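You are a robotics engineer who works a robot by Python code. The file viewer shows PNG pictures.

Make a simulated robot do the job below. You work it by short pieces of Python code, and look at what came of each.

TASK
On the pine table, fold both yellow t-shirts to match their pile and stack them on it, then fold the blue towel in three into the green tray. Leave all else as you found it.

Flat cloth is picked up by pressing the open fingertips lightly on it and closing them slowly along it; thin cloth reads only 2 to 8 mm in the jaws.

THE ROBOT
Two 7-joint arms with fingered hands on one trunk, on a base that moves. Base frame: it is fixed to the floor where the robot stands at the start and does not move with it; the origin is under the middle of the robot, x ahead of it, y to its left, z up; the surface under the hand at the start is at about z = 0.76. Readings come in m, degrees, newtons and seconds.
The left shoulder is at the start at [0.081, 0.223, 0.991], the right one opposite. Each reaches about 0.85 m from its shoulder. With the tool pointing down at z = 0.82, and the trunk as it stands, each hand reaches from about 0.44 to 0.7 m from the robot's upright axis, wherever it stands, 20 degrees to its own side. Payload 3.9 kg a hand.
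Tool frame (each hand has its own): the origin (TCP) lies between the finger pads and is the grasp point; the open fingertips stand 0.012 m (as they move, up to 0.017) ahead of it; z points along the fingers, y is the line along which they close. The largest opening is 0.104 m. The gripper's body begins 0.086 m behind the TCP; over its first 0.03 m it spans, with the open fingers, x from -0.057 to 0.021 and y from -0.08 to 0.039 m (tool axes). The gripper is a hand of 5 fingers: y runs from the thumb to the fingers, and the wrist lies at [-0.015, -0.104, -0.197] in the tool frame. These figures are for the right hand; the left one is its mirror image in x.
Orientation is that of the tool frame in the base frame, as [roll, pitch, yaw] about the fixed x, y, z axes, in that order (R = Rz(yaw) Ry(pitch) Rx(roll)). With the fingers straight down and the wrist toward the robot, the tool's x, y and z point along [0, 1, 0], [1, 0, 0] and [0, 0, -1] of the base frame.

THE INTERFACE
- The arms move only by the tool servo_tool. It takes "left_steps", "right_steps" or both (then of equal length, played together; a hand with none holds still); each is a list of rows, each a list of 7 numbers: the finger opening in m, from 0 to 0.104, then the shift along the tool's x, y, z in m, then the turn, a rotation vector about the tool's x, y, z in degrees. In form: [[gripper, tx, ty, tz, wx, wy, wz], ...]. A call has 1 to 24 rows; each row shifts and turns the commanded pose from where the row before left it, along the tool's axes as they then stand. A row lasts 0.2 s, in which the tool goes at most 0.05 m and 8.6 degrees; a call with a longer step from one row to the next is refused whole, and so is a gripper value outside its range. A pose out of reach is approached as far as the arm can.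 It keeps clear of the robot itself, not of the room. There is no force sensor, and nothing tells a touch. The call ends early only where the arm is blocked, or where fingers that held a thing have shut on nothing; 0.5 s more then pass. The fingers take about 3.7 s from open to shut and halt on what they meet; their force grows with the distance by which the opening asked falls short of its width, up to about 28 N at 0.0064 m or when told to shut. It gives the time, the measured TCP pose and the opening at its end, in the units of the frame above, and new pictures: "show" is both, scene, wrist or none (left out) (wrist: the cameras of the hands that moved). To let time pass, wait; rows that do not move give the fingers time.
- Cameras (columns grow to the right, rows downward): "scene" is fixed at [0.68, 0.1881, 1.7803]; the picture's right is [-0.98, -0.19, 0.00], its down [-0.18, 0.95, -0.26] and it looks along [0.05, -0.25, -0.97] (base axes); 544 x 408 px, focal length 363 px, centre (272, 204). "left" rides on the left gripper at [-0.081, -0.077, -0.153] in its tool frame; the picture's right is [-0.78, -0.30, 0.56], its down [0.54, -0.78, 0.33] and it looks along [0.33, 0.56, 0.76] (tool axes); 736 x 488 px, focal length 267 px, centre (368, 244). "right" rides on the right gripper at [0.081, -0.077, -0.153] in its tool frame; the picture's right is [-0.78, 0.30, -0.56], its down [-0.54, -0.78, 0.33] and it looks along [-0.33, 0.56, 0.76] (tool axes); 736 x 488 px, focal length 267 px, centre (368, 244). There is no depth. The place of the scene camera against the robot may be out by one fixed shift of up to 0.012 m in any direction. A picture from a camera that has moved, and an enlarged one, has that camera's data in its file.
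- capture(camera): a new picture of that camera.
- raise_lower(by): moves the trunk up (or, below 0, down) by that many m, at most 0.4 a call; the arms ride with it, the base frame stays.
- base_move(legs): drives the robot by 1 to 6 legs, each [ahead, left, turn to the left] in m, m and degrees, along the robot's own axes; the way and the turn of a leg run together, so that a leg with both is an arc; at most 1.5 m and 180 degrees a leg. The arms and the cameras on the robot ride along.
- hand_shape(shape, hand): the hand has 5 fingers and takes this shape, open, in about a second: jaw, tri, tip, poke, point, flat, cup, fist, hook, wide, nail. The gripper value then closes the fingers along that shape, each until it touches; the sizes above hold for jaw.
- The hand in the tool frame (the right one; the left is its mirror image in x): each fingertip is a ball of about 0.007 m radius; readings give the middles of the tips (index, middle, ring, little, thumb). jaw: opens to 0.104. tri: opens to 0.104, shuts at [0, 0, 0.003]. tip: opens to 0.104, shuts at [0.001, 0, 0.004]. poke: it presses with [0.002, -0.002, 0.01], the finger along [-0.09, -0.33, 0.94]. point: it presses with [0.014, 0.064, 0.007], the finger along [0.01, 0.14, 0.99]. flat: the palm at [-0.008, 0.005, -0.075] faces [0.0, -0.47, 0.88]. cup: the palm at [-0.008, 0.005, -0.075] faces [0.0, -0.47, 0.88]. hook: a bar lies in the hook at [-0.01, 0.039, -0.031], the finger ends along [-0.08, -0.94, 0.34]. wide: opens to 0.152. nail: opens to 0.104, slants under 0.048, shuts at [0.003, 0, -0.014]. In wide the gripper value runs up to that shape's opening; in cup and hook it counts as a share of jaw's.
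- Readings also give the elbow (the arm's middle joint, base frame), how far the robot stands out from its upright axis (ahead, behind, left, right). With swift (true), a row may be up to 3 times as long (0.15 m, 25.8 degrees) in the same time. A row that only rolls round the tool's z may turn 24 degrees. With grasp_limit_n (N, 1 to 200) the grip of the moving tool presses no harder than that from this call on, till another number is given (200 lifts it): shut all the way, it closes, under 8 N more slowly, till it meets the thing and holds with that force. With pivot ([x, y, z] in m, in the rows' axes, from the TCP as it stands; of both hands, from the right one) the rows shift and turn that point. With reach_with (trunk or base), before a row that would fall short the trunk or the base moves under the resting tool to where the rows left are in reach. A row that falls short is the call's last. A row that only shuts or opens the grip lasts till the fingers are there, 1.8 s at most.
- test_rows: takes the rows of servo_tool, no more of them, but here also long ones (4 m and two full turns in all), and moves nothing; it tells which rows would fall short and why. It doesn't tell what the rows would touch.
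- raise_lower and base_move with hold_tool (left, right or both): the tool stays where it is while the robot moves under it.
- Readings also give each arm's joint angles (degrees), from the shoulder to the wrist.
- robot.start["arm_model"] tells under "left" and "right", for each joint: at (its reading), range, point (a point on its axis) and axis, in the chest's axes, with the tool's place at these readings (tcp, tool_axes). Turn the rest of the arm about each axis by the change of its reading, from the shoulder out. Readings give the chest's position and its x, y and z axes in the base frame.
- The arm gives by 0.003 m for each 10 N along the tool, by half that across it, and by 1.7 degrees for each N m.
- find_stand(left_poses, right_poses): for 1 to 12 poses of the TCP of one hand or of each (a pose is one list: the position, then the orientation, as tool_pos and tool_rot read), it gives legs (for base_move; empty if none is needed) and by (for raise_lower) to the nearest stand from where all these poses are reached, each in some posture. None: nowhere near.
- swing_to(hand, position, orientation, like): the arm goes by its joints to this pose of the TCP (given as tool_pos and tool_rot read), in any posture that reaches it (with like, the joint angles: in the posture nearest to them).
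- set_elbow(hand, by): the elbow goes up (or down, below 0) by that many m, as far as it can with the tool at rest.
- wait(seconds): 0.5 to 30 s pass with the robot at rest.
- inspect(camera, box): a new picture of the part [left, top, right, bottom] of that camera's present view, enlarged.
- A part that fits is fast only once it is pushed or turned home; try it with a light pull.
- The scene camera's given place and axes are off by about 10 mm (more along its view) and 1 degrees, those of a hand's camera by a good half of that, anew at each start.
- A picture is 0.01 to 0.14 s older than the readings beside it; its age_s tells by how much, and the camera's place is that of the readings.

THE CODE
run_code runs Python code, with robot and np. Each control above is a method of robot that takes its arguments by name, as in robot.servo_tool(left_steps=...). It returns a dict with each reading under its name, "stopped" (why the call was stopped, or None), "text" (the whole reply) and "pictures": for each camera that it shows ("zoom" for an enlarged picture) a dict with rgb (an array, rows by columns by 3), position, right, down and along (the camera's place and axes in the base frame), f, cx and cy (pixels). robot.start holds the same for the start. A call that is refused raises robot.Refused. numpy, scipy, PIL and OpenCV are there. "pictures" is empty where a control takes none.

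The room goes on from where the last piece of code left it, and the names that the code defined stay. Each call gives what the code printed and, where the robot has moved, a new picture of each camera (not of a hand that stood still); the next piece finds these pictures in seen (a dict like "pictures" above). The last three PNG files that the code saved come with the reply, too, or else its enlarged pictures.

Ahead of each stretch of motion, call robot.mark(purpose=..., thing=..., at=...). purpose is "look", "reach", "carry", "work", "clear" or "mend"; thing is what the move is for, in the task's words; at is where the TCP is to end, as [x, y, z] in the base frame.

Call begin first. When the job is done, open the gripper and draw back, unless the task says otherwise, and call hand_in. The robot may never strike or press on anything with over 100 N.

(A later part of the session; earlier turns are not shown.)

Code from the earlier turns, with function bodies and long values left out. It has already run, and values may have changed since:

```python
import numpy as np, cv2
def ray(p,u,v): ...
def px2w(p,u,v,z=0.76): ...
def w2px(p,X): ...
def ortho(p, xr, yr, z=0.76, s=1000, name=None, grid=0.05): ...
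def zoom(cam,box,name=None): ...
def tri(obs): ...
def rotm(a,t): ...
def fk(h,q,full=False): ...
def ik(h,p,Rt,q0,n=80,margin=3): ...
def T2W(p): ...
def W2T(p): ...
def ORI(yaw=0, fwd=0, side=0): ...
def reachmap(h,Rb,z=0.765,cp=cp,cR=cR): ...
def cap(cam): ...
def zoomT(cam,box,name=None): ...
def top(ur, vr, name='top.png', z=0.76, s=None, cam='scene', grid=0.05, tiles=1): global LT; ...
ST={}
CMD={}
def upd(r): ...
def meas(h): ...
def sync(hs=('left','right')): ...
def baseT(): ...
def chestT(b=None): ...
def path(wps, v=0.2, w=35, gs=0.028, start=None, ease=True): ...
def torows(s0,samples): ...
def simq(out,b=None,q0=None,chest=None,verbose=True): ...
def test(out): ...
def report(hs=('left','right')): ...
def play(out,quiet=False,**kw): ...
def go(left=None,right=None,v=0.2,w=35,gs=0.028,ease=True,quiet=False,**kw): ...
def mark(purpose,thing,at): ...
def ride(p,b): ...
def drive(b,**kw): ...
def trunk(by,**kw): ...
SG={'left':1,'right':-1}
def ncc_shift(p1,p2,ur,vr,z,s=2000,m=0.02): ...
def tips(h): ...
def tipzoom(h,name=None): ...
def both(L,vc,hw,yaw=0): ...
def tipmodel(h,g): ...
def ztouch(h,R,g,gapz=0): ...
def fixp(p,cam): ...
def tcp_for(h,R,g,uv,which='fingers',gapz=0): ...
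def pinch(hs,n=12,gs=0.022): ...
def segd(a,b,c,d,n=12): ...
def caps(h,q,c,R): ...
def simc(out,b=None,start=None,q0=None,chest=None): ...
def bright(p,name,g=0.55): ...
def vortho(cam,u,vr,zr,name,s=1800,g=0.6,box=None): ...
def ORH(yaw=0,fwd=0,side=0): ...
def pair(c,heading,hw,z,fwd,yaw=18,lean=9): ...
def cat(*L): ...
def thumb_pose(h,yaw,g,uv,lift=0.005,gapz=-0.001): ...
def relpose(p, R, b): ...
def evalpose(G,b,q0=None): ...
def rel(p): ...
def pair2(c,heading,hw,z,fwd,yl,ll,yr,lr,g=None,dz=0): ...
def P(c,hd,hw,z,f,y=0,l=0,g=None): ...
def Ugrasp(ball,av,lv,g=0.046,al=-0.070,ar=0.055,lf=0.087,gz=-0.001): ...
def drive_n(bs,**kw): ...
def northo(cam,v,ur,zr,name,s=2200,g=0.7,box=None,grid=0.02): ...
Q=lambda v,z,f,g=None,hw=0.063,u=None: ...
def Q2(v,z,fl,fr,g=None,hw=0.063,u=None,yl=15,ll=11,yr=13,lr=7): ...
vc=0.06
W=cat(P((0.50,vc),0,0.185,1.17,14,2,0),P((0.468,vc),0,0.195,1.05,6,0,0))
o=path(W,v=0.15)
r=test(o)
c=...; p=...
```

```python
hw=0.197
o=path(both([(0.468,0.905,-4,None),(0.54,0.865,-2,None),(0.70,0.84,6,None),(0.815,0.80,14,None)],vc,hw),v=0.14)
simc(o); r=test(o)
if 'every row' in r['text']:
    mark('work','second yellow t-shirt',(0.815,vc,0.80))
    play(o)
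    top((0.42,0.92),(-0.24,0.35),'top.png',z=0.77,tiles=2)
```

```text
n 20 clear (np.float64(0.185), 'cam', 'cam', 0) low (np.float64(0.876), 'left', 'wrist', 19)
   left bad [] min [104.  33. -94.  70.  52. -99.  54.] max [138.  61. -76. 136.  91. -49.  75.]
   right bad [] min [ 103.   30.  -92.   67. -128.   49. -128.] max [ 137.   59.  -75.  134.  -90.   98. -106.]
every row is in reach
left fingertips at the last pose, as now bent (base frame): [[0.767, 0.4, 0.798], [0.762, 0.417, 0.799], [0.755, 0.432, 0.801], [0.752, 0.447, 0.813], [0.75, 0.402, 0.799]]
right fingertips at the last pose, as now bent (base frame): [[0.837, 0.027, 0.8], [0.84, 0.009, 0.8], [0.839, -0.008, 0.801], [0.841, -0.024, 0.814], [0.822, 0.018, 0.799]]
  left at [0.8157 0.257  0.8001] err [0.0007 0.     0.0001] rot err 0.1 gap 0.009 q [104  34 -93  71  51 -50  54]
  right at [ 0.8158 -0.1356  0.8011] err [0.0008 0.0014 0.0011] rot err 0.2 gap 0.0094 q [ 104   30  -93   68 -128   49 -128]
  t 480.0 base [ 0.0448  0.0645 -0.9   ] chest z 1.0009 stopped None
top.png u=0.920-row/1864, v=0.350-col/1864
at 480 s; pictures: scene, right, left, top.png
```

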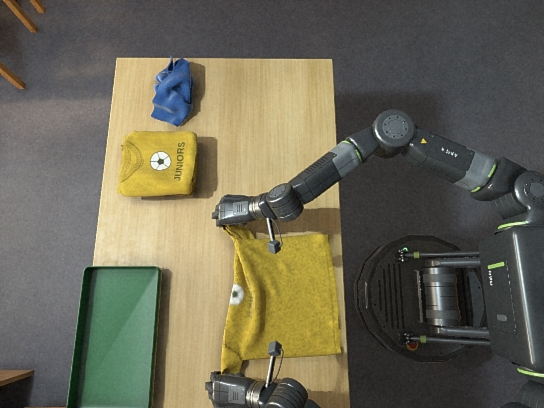

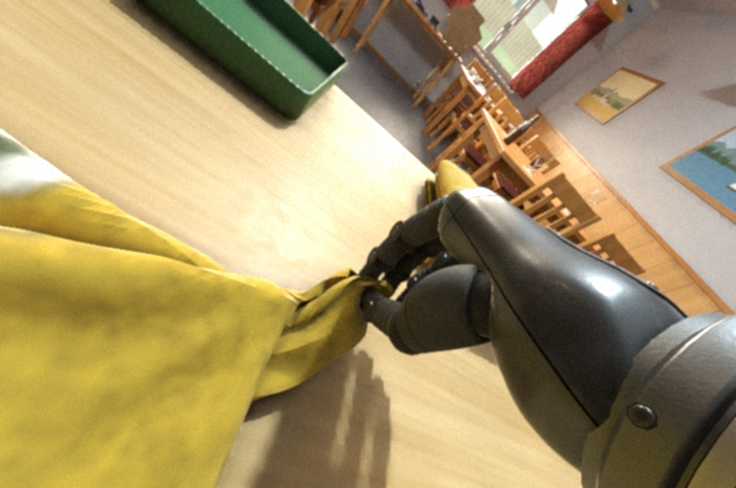

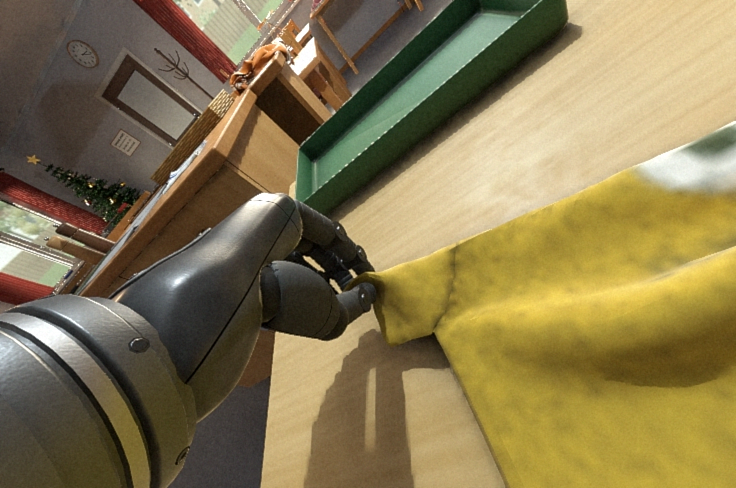

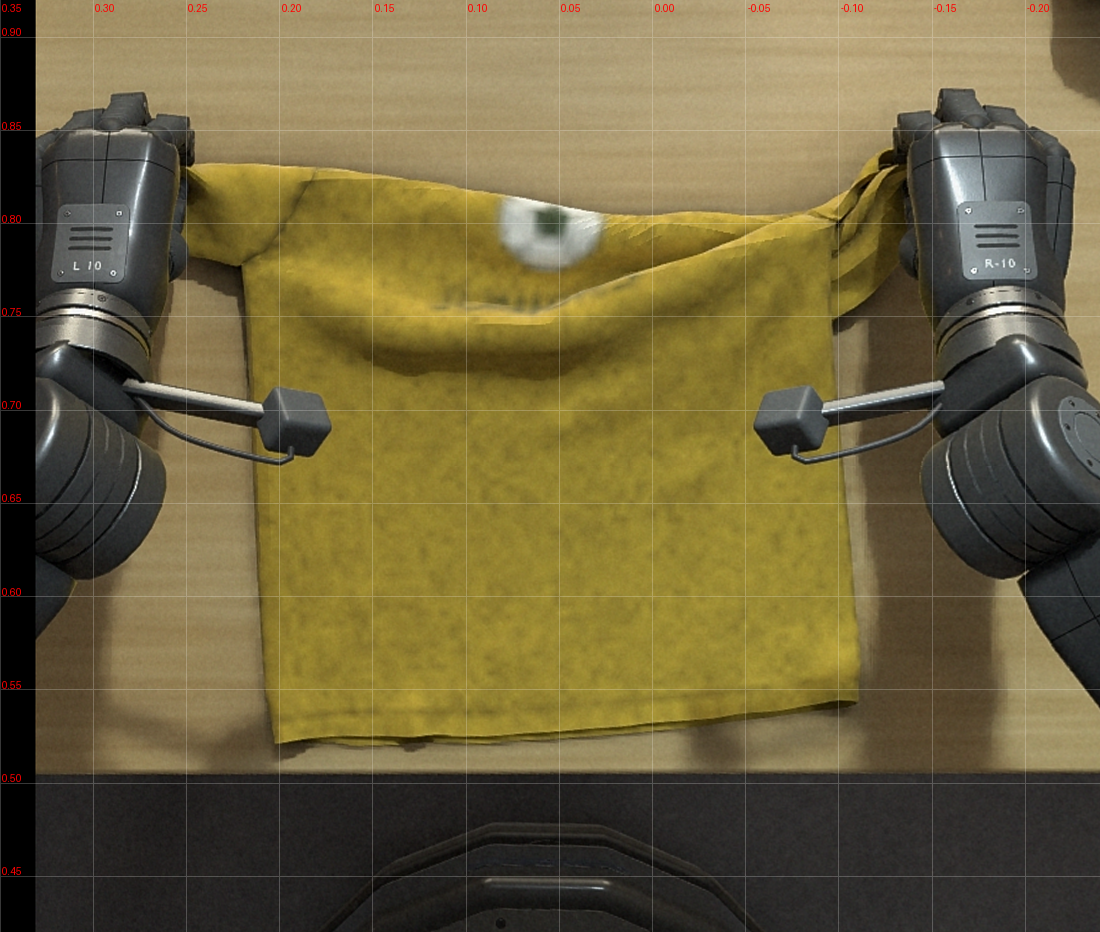

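```python
mark('work','second yellow t-shirt',(0.88,vc,0.80))
drive((0.108,0.062,-0.9))
c={h:CMD[h][0] for h in SG}
o=path({h:[(c[h]+[0,0,0.002],None,0.032),(c[h]+[-0.02,0,0.06],ORI(0,10),0.046),((0.645+(0.02 if h=='right' else 0),0.046+SG[h]*0.132,0.85),ORI(4,2),0.046)] for h in SG},v=[0.1,0.15,0.2])
simc(o); r=test(o)
if 'every row' in r['text']:
    mark('reach','second yellow t-shirt',(0.63,0.18,0.775))
    play(o)
    top((0.5,0.95),(-0.24,0.35),'top.png',z=0.768,tiles=2)
    top((0.54,0.74),(0.08,0.28),'l.png',z=0.767,cam='left',grid=0.02,s=3200)
    top((0.54,0.74),(-0.17,0.03),'r.png',z=0.767,cam='right',grid=0.02,s=3200)
```

```text
base [ 0.106   0.0634 -1.1   ] None
n 18 clear (np.float64(0.059), 'cam', 'cam', 17) low (np.float64(0.877), 'left', 'wrist', 0)
   left bad [] min [104.  33. -93.  70.  51. -86.  48.] max [114.  42. -91. 118.  61. -49.  83.]
   right bad [] min [ 103.   30.  -93.   67. -128.   49. -134.] max [ 113.   44.  -91.  114. -117.   76. -112.]
every row is in reach
left fingertips at the last pose, as now bent (base frame): [[0.614, 0.291, 0.846], [0.608, 0.308, 0.847], [0.601, 0.323, 0.85], [0.599, 0.338, 0.862], [0.598, 0.292, 0.85]]
right fingertips at the last pose, as now bent (base frame): [[0.679, 0.048, 0.847], [0.683, 0.031, 0.847], [0.683, 0.014, 0.849], [0.689, -0.001, 0.862], [0.665, 0.037, 0.85]]
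  left at [0.6452 0.1783 0.8499] err [ 0.0002  0.0003 -0.0001] rot err 0.4 gap 0.0454 q [115  41 -91 119  60 -86  84]
  right at [ 0.6648 -0.0858  0.8492] err [-0.0002  0.0002 -0.0008] rot err 0.2 gap 0.0454 q [ 113   44  -90  114 -118   77 -111]
  t 486.8 base [ 0.106   0.0634 -1.    ] chest z 0.9999 stopped None
top.png u=0.950-row/1864, v=0.350-col/1864
l.png u=0.740-row/3200, v=0.280-col/3200
r.png u=0.740-row/3200, v=0.030-col/3200
at 487 s; pictures: scene, right, left, top.png, l.png, r.png
```

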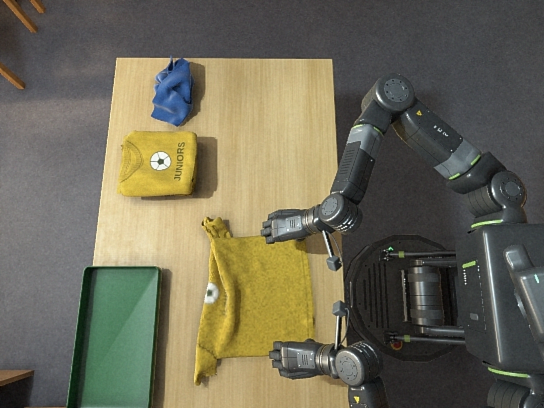

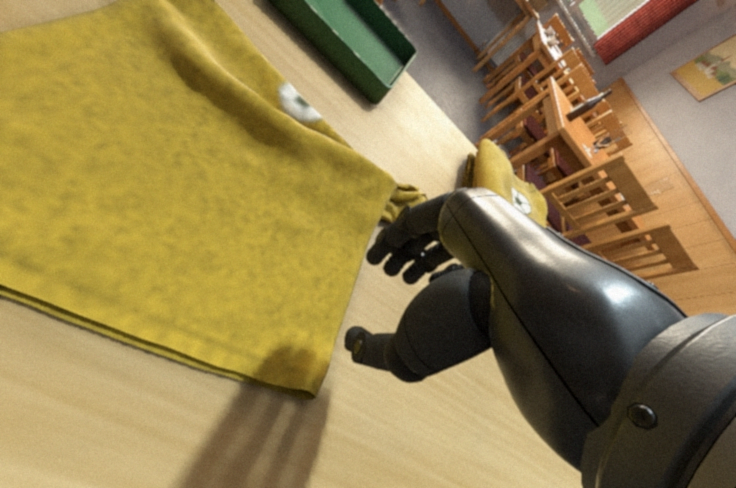

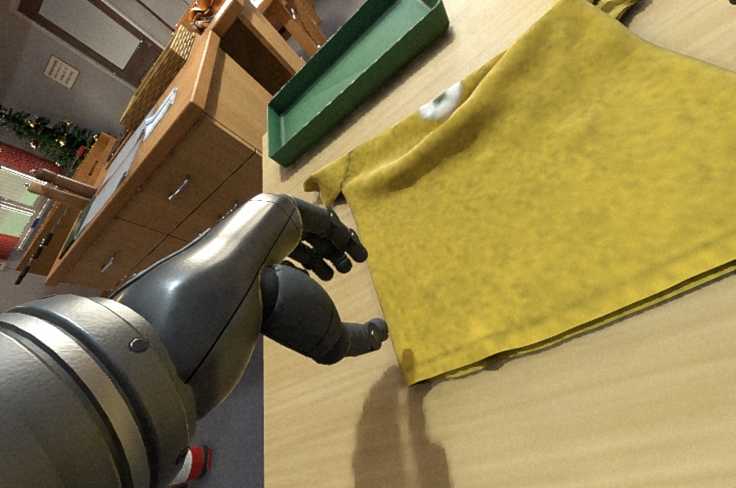

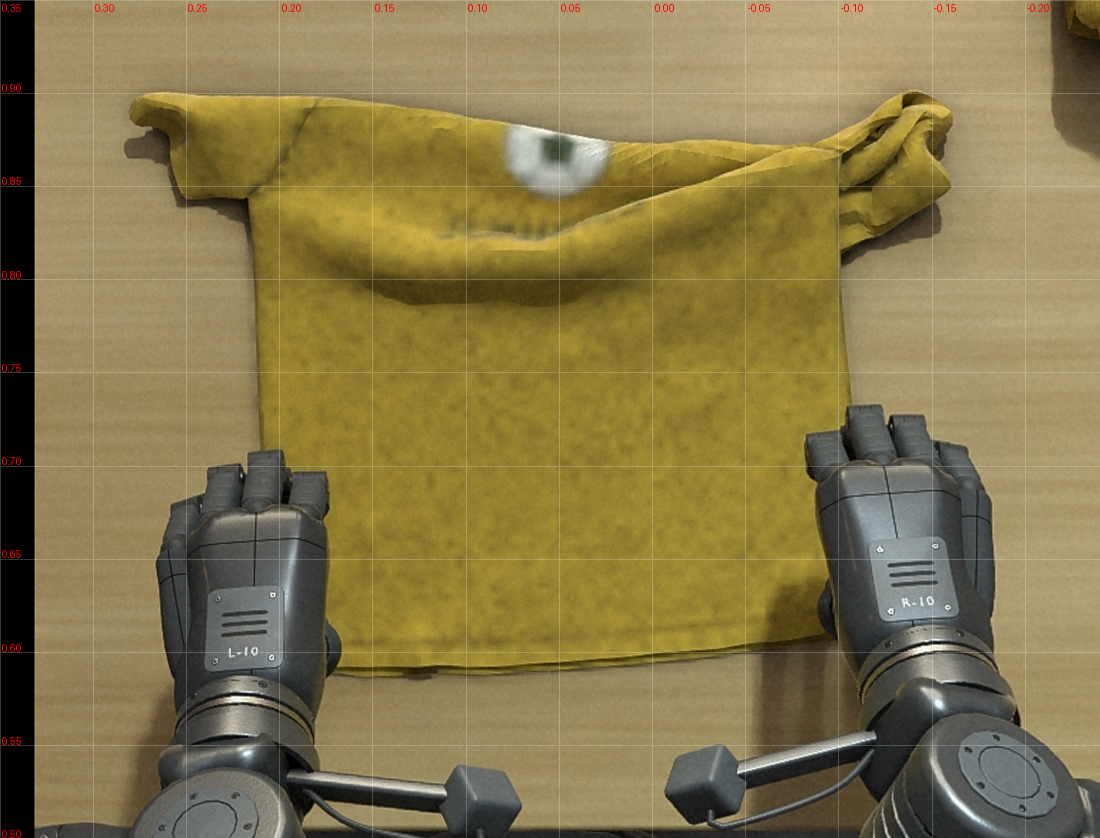

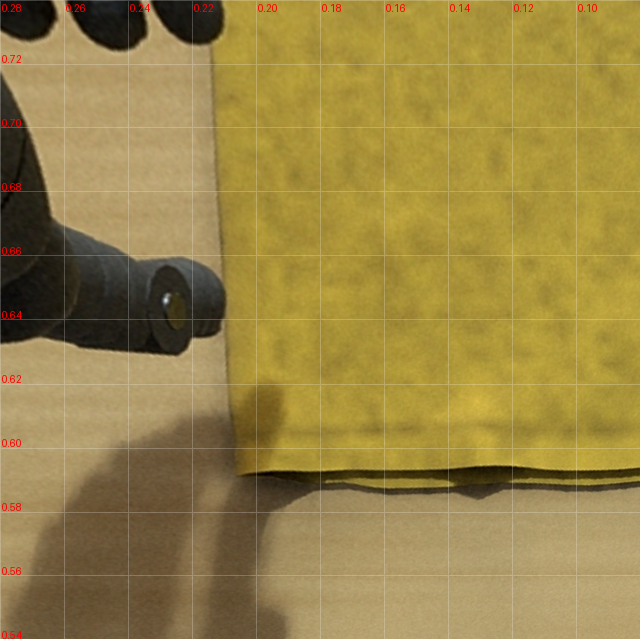

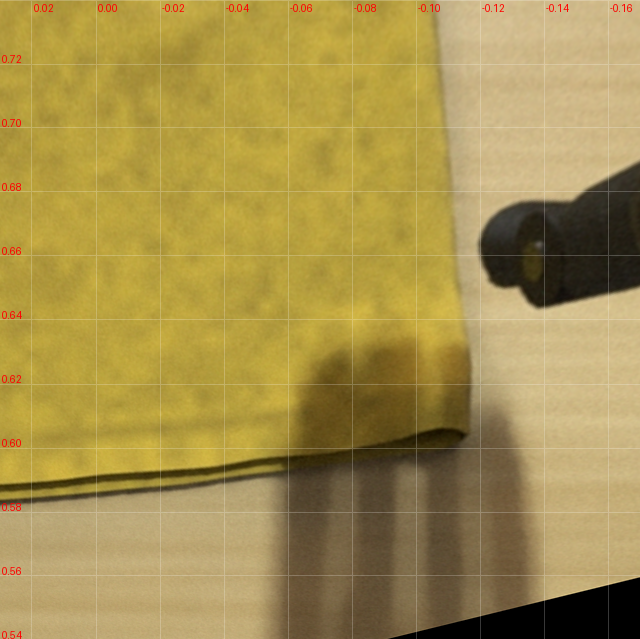

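```python
Rl=ORH(2,2,0); Rr=ORH(4,2,0); g=0.046
G={'left':(tcp_for('left',Rl,g,(0.608,0.186),'thumb',-0.002),Rl,g),'right':(tcp_for('right',Rr,g,(0.618,-0.094),'thumb',-0.002),Rr,g)}
o=path({h:[(G[h][0]+[0,0,0.025],G[h][1],g),G[h]] for h in SG},v=[0.15,0.06])
simc(o); r=test(o)
if 'every row' in r['text']:
    play(o); pinch(['left','right'],n=12)
    vc,hw=0.06,0.141
    o=path({h:[(np.r_[0.66,0.048+SG[h]*0.1405,0.88],ORI(0,5),None),(np.r_[0.74,0.055+SG[h]*hw,1.06],ORI(0,15),None),(np.r_[0.86,vc+SG[h]*hw,1.25],ORI(0,33),None)] for h in SG},v=[0.12,0.2,0.2])
    simc(o); r=test(o)
    if 'every row' in r['text'] and min(ST['left_finger_gap'],ST['right_finger_gap'])>0.004:
        mark('work','second yellow t-shirt',(0.86,vc,1.25))
        play(o)
        p=cap('scene'); c=w2px(p,np.r_[0.86,vc,0.95]); bright(zoomT('scene',[c[0]-110,c[1]-105,c[0]+110,c[1]+105]),'s.png')
        vortho('left',0.86,(-0.2,0.37),(0.72,1.28),'l.png',s=1400); vortho('right',0.86,(-0.2,0.37),(0.72,1.28),'r.png',s=1400)
```

```text
n 5 clear (np.float64(0.065), 'cam', 'cam', 0) low (np.float64(0.866), 'left', 'wrist', 4)
   left bad [] min [106.  42. -97. 119.  49. -84.  84.] max [113.  44. -92. 121.  58. -79.  86.]
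   right bad [] min [ 105.   45.  -96.  115. -130.   72. -110.] max [ 111.   46.  -92.  118. -120.   76. -106.]
every row is in reach
left fingertips at the last pose, as now bent (base frame): [[0.624, 0.303, 0.767], [0.621, 0.32, 0.767], [0.617, 0.336, 0.771], [0.615, 0.351, 0.783], [0.564, 0.296, 0.766]]
right fingertips at the last pose, as now bent (base frame): [[0.683, 0.043, 0.767], [0.687, 0.027, 0.767], [0.692, 0.012, 0.77], [0.697, -0.003, 0.783], [0.626, 0.022, 0.766]]
  left at [0.6387 0.1865 0.774 ] err [-0.0001 -0.0006  0.0034] rot err 0.2 gap 0.0466 q [106  44 -97 121  49 -80  86]
  right at [ 0.6493 -0.0921  0.7739] err [ 0.0005 -0.0002  0.0033] rot err 0.3 gap 0.0458 q [ 105   46  -95  118 -129   72 -106]
  t 488.2 base [ 0.1059  0.0634 -1.    ] chest z 1.0012 stopped None
  left at [0.6394 0.1869 0.7721] err [ 0.0006 -0.0001  0.0015] rot err 0.2 gap 0.0141 q [106  44 -97 121  49 -80  86]
  right at [ 0.649  -0.0919  0.7719] err [ 0.0002 -0.0001  0.0013] rot err 0.2 gap 0.0126 q [ 105   46  -95  118 -130   72 -106]
  t 492.0 base [ 0.1059  0.0634 -1.    ] chest z 1.0008 stopped None
[[-0.0061, 0.0138, 0.0032], [0.0108, 0.0115, 0.0019], [-0.0025, -0.0034, -0.0006]]
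[[0.0063, 0.0122, 0.0033], [-0.0109, 0.0119, 0.003], [0.002, -0.0035, -0.0006]]
n 17 clear (np.float64(0.075), 'cam', 'cam', 2) low (np.float64(0.874), 'left', 'wrist', 0)
   left bad [] min [107.  14. -97.  42.  50. -84.  30.] max [139.  44. -79. 121.  67. -66.  85.]
   right bad [] min [ 105.   10.  -95.   37. -129.   64. -152.] max [ 138.   46.  -78.  118. -113.   83. -106.]
every row is in reach
left fingertips at the last pose, as now bent (base frame): [[0.822, 0.354, 1.254], [0.817, 0.371, 1.254], [0.811, 0.386, 1.255], [0.804, 0.401, 1.266], [0.806, 0.355, 1.248]]
right fingertips at the last pose, as now bent (base frame): [[0.871, 0.088, 1.254], [0.874, 0.072, 1.254], [0.873, 0.055, 1.254], [0.872, 0.039, 1.266], [0.857, 0.082, 1.247]]
  left at [0.8608 0.2014 1.2494] err [ 0.0008  0.0004 -0.0006] rot err 0.1 gap 0.0106 q [138  15 -79  43  64 -66  31]
  right at [ 0.8599 -0.0802  1.2494] err [-0.0001  0.0008 -0.0006] rot err 0.3 gap 0.0117 q [ 139   11  -79   39 -115   65 -150]
  t 496.7 base [ 0.1059  0.0634 -1.    ] chest z 1.0017 stopped None
at 497 s; pictures: scene, right, left, s.png, l.png, r.png
```

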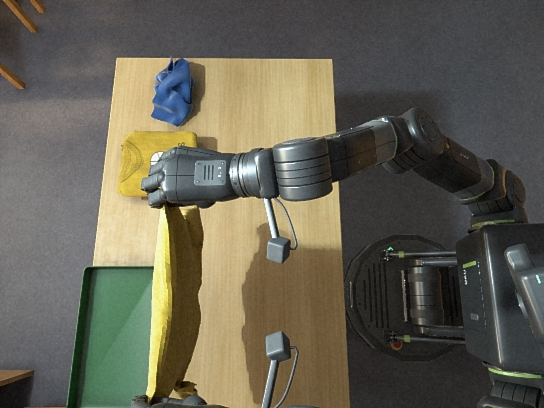

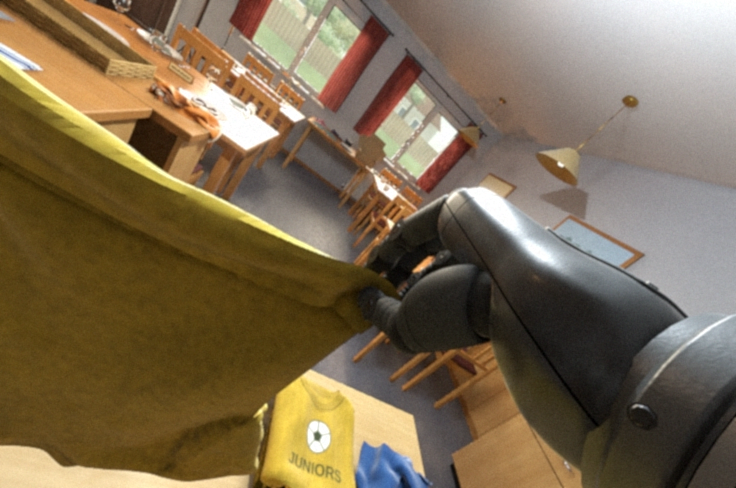

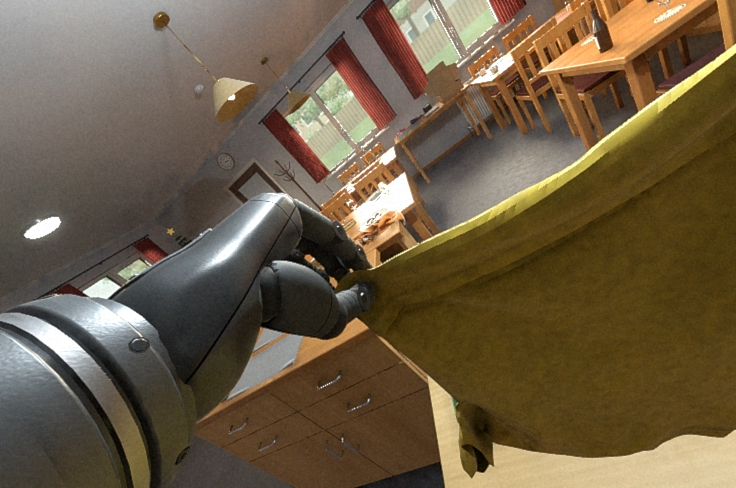

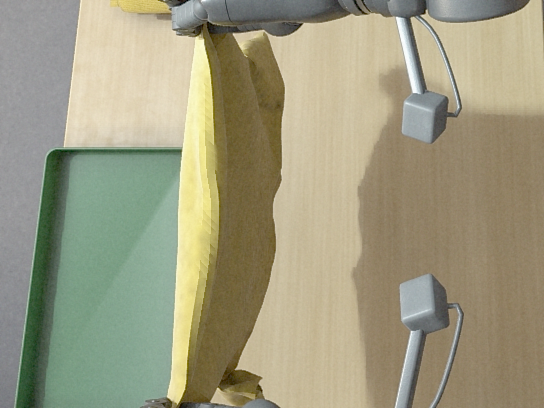

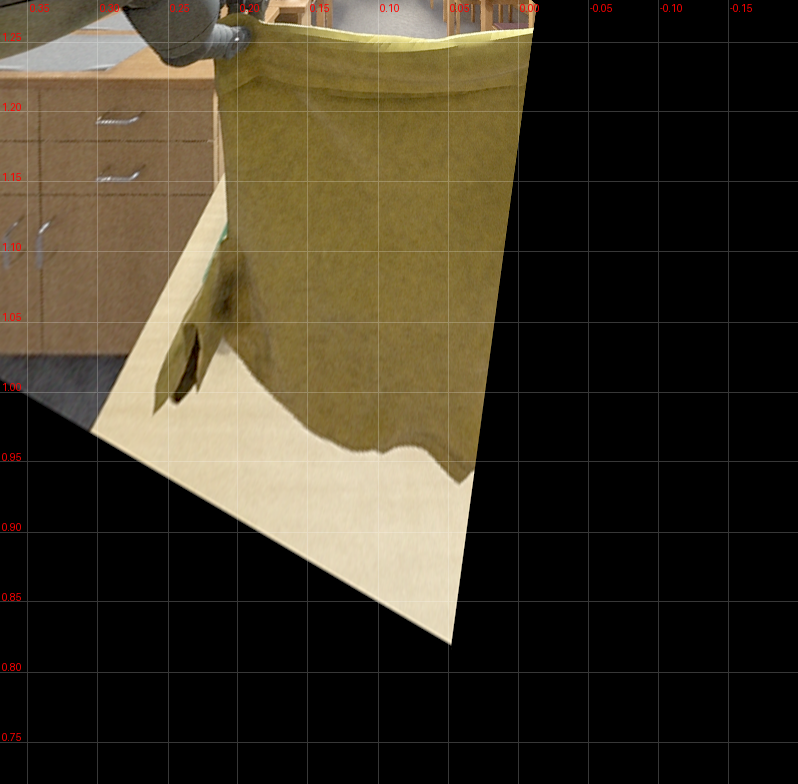

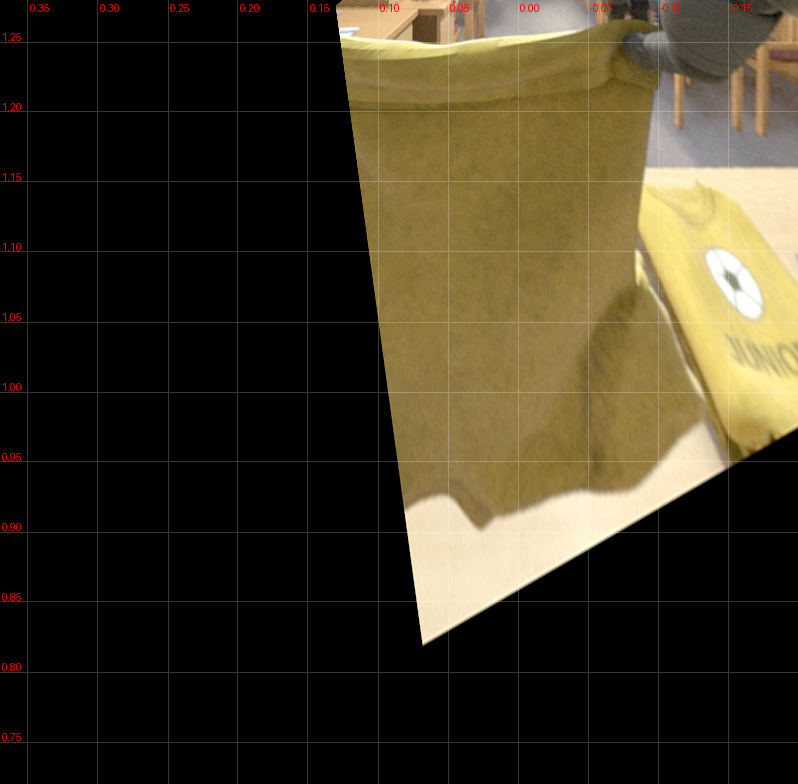

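```python
o=path(both([(0.895,1.19,34,None),(0.835,1.14,29,None),(0.715,1.02,20,None),(0.615,0.91,7,None),(0.545,0.835,-6,None),(0.512,0.797,-13,None)],vc,hw),v=[0.15,0.14,0.17,0.17,0.14,0.1])
simc(o); r=test(o)
if 'every row' in r['text']:
    mark('work','second yellow t-shirt',(0.512,vc,0.797))
    play(o)
    top((0.45,0.97),(-0.24,0.35),'top.png',z=0.768,tiles=2)
```

```text
n 22 clear (np.float64(0.076), 'cam', 'cam', 21) low (np.float64(0.907), 'left', 'wrist', 21)
   left bad [] min [111.  14. -92.  41.  59. -89.  31.] max [137.  50. -79. 136.  71. -60.  88.]
   right bad [] min [ 111.   10.  -93.   37. -121.   58. -151.] max [ 137.   47.  -79.  135. -109.   88.  -93.]
every row is in reach
left fingertips at the last pose, as now bent (base frame): [[0.478, 0.289, 0.79], [0.475, 0.306, 0.791], [0.469, 0.321, 0.795], [0.471, 0.338, 0.806], [0.464, 0.292, 0.797]]
right fingertips at the last pose, as now bent (base frame): [[0.529, 0.023, 0.791], [0.532, 0.007, 0.791], [0.533, -0.01, 0.794], [0.54, -0.024, 0.806], [0.516, 0.017, 0.797]]
  left at [0.5134 0.2016 0.7965] err [ 0.0014  0.0006 -0.0005] rot err 0.1 gap 0.0066 q [111  50 -92 136  71 -88  88]
  right at [ 0.5132 -0.0808  0.7963] err [ 0.0012  0.0002 -0.0007] rot err 0.1 gap 0.0086 q [ 111   47  -93  135 -109   87  -93]
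  t 506.4 base [ 0.1059  0.0634 -1.1   ] chest z 1.0011 stopped None
top.png u=0.970-row/1864, v=0.350-col/1864
at 506 s; pictures: scene, right, left, top.png
```

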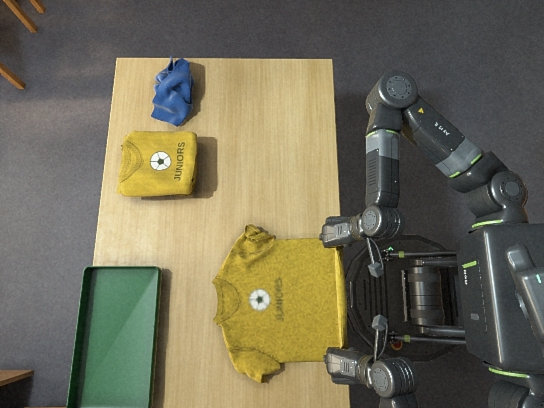

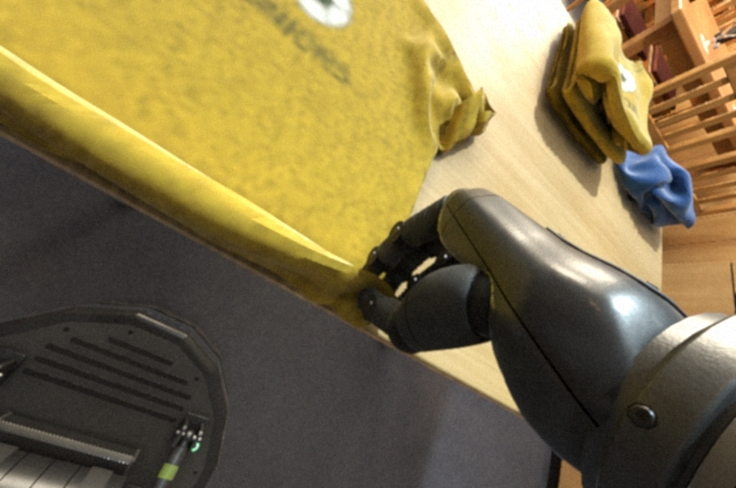

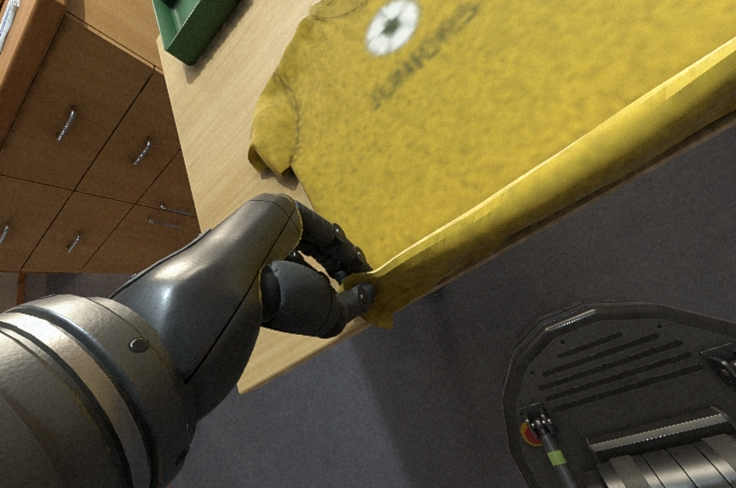

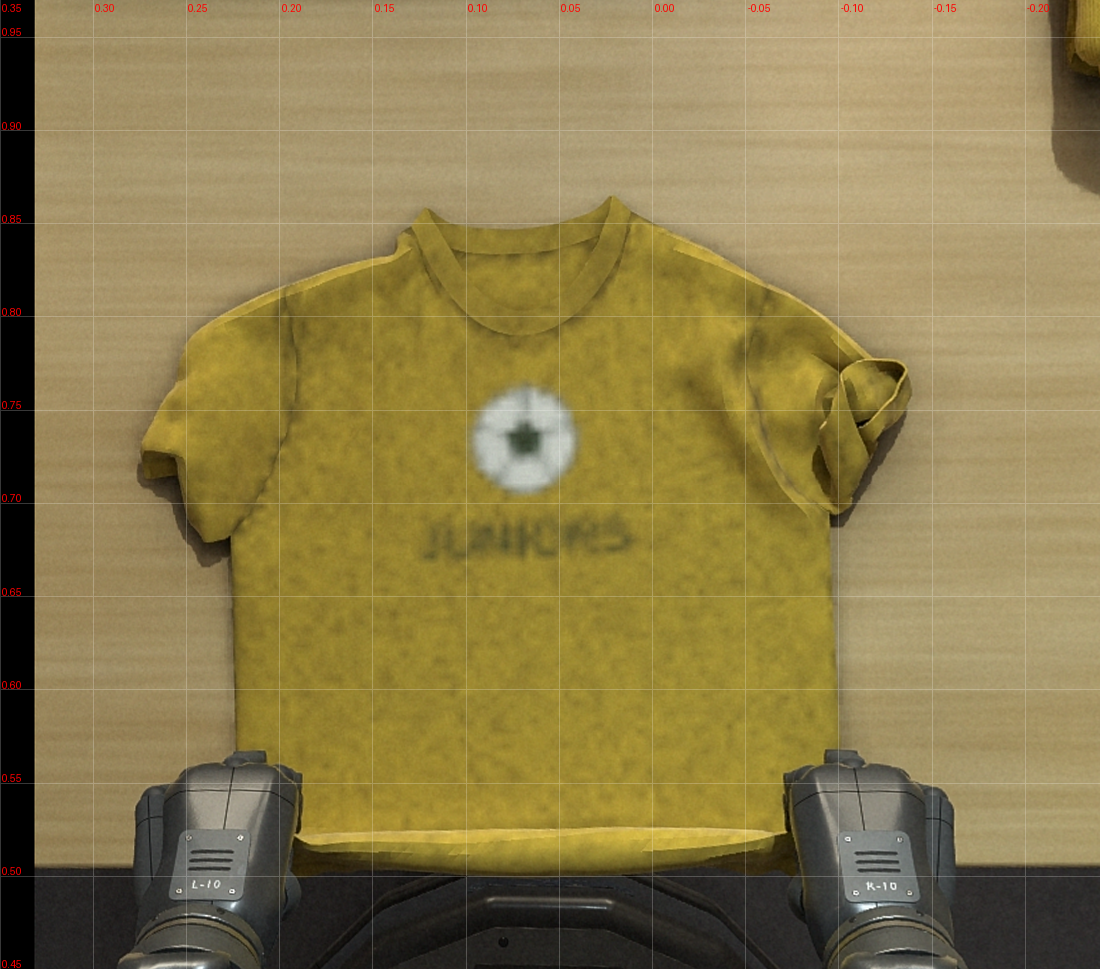

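```python
o2=path({h:[(None,None,0.035),((0.525,vc+SG[h]*0.141,0.842),ORI(0,-10),0.046),((0.634-SG[h]*0.007,0.0635+SG[h]*0.1375,0.83),ORH(3,2),0.046)] for h in SG},v=0.15)
simc(o2); r=test(o2)
if 'every row' in r['text']:
    mark('reach','second yellow t-shirt',(0.627,0.2,0.775)); play(o2)
    top((0.45,0.9),(-0.2,0.33),'top.png',z=0.768,tiles=2)
    top((0.54,0.76),(0.1,0.32),'l.png',z=0.767,cam='left',grid=0.02,s=3000)
    top((0.54,0.76),(-0.17,0.05),'r.png',z=0.767,cam='right',grid=0.02,s=3000)
```

```text
n 14 clear (np.float64(0.069), 'cam', 'cam', 13) low (np.float64(0.907), 'left', 'wrist', 0)
   left bad [] min [111.  47. -93. 124.  57. -90.  83.] max [116.  50. -88. 136.  76. -84.  88.]
   right bad [] min [ 111.   44.  -93.  119. -122.   78. -105.] max [ 116.   47.  -89.  135. -104.   89.  -93.]
every row is in reach
left fingertips at the last pose, as now bent (base frame): [[0.592, 0.311, 0.826], [0.587, 0.328, 0.827], [0.579, 0.342, 0.83], [0.577, 0.358, 0.842], [0.576, 0.313, 0.828]]
right fingertips at the last pose, as now bent (base frame): [[0.655, 0.056, 0.826], [0.658, 0.038, 0.827], [0.658, 0.022, 0.83], [0.664, 0.007, 0.842], [0.64, 0.046, 0.828]]
  left at [0.628  0.2014 0.83  ] err [0.001  0.0004 0.    ] rot err 0.2 gap 0.0448 q [114  47 -94 124  58 -84  84]
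  right at [ 0.6416 -0.0741  0.8298] err [ 0.0006 -0.0001 -0.0002] rot err 0.3 gap 0.0445 q [ 112   44  -92  119 -121   78 -105]
  t 510.8 base [ 0.106   0.0634 -1.1   ] chest z 1.0007 stopped None
top.png u=0.900-row/2075, v=0.330-col/2075
l.png u=0.760-row/3000, v=0.320-col/3000
r.png u=0.760-row/3000, v=0.050-col/3000
at 511 s; pictures: scene, right, left, top.png, l.png, r.png
```

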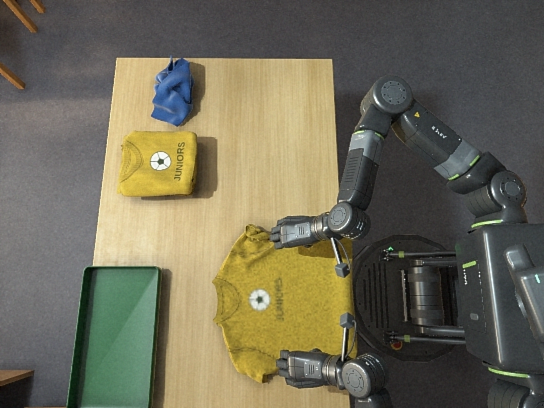

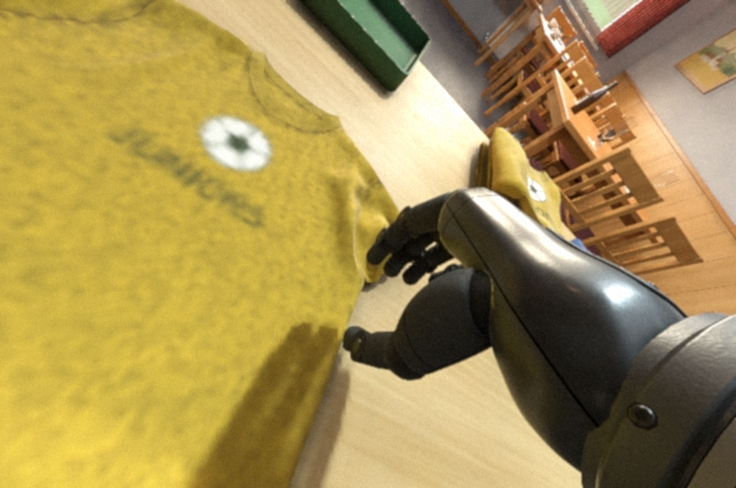

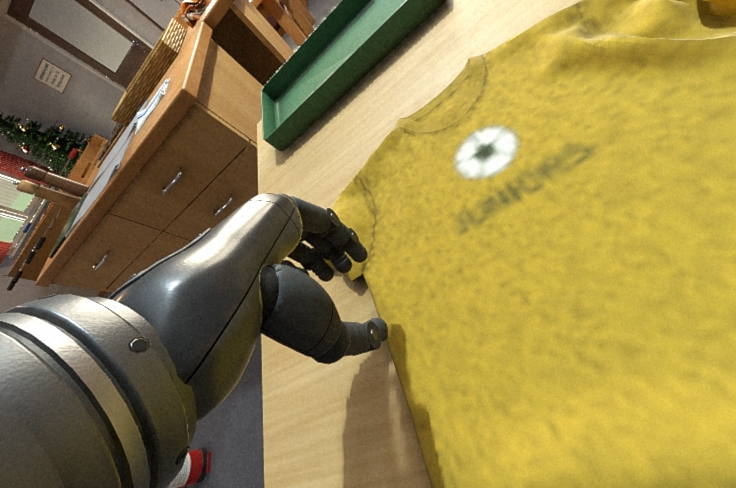

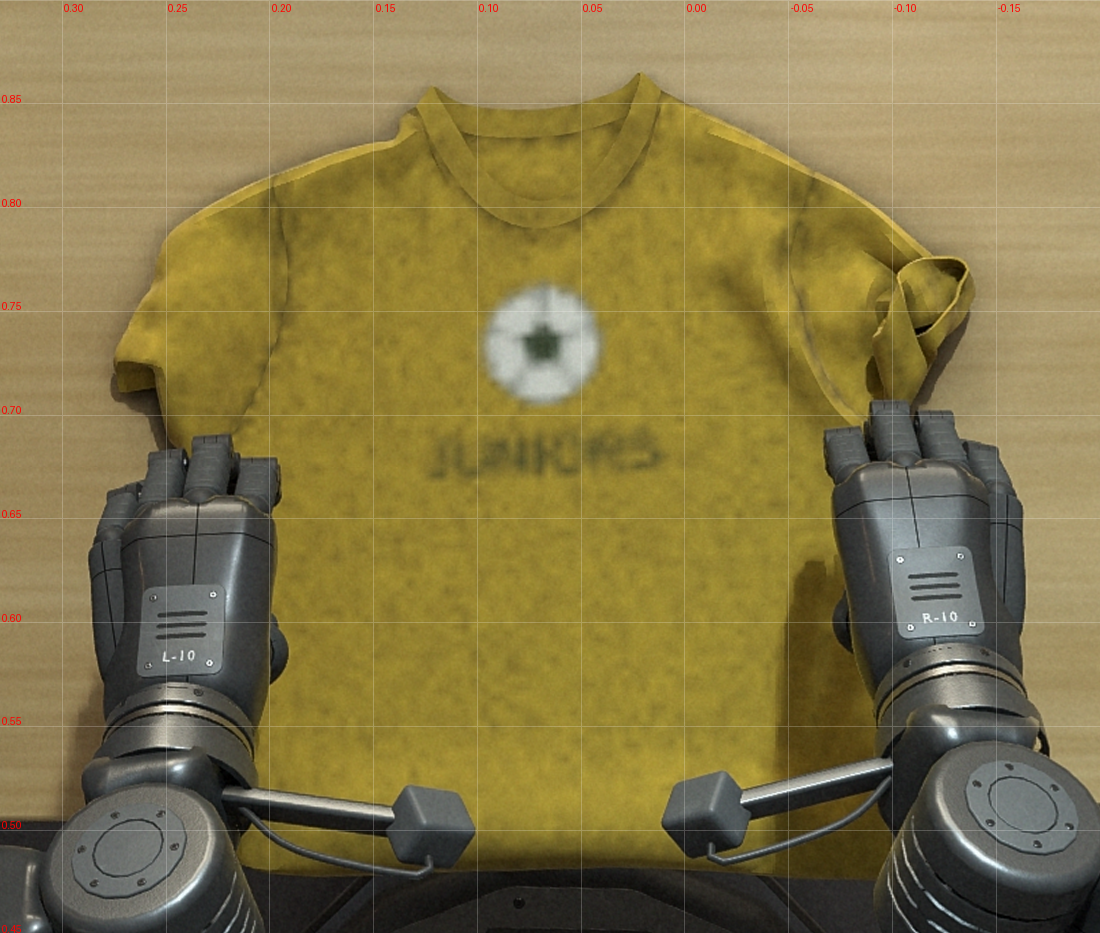

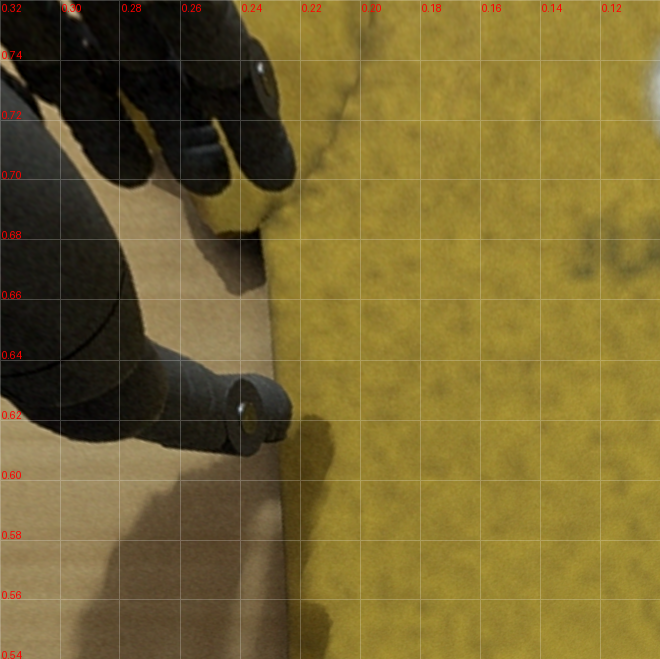

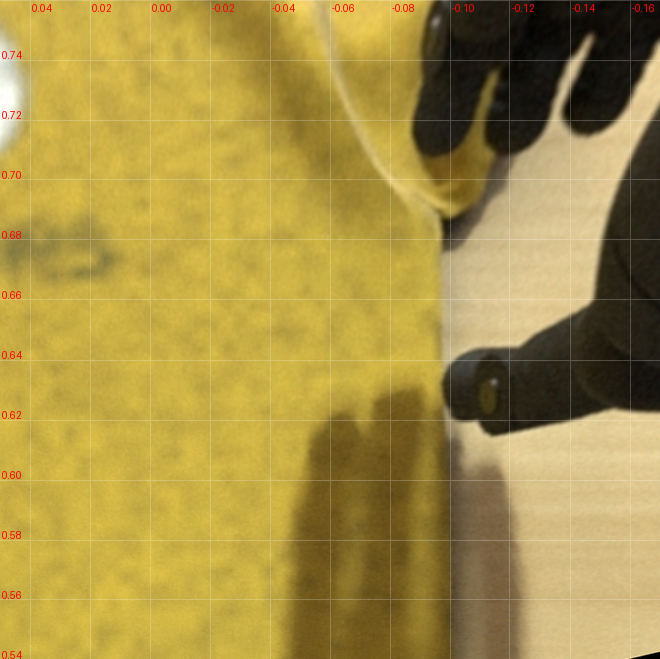

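```python
Rl=ORH(2,2,0); Rr=ORH(2,2,0); g=0.046
G={'left':(tcp_for('left',Rl,g,(0.628,0.205),'mid',-0.002),Rl,g),'right':(tcp_for('right',Rr,g,(0.636,-0.076),'mid',-0.002),Rr,g)}
o=path({h:[(G[h][0]+[0,0,0.02],G[h][1],g),G[h]] for h in SG},v=[0.12,0.06])
simc(o); r=test(o)
if 'every row' in r['text']:
    play(o); pinch(['left','right'],n=12)
    hw=0.1425
    W=cat(P((0.64,0.066),1,0.141,0.86,4),P((0.69,0.075),0,0.142,0.98,12,3,-2),P((0.86,0.095),0,hw,1.04,27,7,-5))
    o=path(W,v=[0.12,0.18,0.18])
    simc(o); r=test(o)
    if 'every row' in r['text'] and min(ST['left_finger_gap'],ST['right_finger_gap'])>0.004:
        mark('work','second yellow t-shirt',(0.86,0.095,1.04))
        play(o)
        p=cap('scene'); c=w2px(p,np.r_[0.86,0.095,0.95]); zoomT('scene',[c[0]-100,c[1]-105,c[0]+100,min(408,c[1]+105)],'s.png')
        vortho('left',0.85,(-0.15,0.36),(0.74,1.12),'l.png',s=1600); vortho('right',0.85,(-0.15,0.36),(0.74,1.12),'r.png',s=1600)
```

```text
n 5 clear (np.float64(0.071), 'cam', 'cam', 0) low (np.float64(0.866), 'left', 'wrist', 4)
   left bad [] min [107.  47. -98. 124.  48. -82.  84.] max [112.  48. -95. 124.  56. -79.  86.]
   right bad [] min [ 106.   44.  -97.  119. -131.   75. -104.] max [ 111.   44.  -93.  120. -123.   77. -100.]
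every row is in reach
left fingertips at the last pose, as now bent (base frame): [[0.61, 0.319, 0.767], [0.607, 0.336, 0.767], [0.603, 0.352, 0.771], [0.602, 0.367, 0.783], [0.55, 0.312, 0.766]]
right fingertips at the last pose, as now bent (base frame): [[0.668, 0.056, 0.767], [0.672, 0.039, 0.767], [0.675, 0.022, 0.771], [0.68, 0.009, 0.783], [0.61, 0.036, 0.766]]
  left at [0.6288 0.205  0.774 ] err [0.0008 0.     0.0034] rot err 0.2 gap 0.0453 q [106  47 -97 124  49 -80  85]
  right at [ 0.6366 -0.0757  0.7737] err [0.0006 0.0003 0.0031] rot err 0.3 gap 0.045 q [ 106   44  -96  120 -130   76 -100]
  t 512.2 base [ 0.1059  0.0634 -1.1   ] chest z 1.0012 stopped None
  left at [0.6296 0.2048 0.7725] err [ 0.0016 -0.0002  0.0019] rot err 0.4 gap 0.0109 q [106  48 -97 124  48 -79  85]
  right at [ 0.637  -0.0761  0.7717] err [ 0.001  -0.0001  0.0011] rot err 0.2 gap 0.0125 q [ 106   44  -96  120 -131   76 -100]
  t 516.7 base [ 0.1059  0.0634 -1.1   ] chest z 1.0008 stopped None
[[-0.0062, 0.0133, 0.0028], [0.011, 0.0121, 0.0028], [-0.0003, -0.003, -0.0007]]
[[0.0057, 0.0118, 0.0027], [-0.0102, 0.0132, 0.0029], [0.0012, -0.005, 0.0009]]
n 14 clear (np.float64(0.073), 'cam', 'cam', 11) low (np.float64(0.875), 'left', 'wrist', 0)
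   left bad [] min [107.  34. -96.  76.  49. -84.  43.] max [126.  48. -85. 124.  66. -61.  85.]
   right bad [] min [ 106.   21.  -96.   71. -130.   63. -132.] max [ 125.   44.  -85.  120. -115.   84. -100.]
every row is in reach
left fingertips at the last pose, as now bent (base frame): [[0.815, 0.389, 1.042], [0.812, 0.406, 1.044], [0.807, 0.421, 1.047], [0.801, 0.434, 1.06], [0.799, 0.393, 1.038]]
right fingertips at the last pose, as now bent (base frame): [[0.865, 0.122, 1.041], [0.87, 0.106, 1.044], [0.869, 0.09, 1.047], [0.869, 0.076, 1.06], [0.851, 0.112, 1.036]]
  left at [0.8608 0.2386 1.0396] err [ 0.0008  0.0011 -0.0004] rot err 0.2 gap 0.0094 q [124  34 -88  78  55 -61  44]
  right at [ 0.8611 -0.0471  1.0397] err [ 0.0011  0.0004 -0.0003] rot err 0.2 gap 0.0102 q [ 124   22  -88   72 -128   63 -131]
  t 520.2 base [ 0.1059  0.0634 -1.1   ] chest z 0.9999 stopped None
at 521 s; pictures: scene, right, left, s.png, l.png, r.png
```

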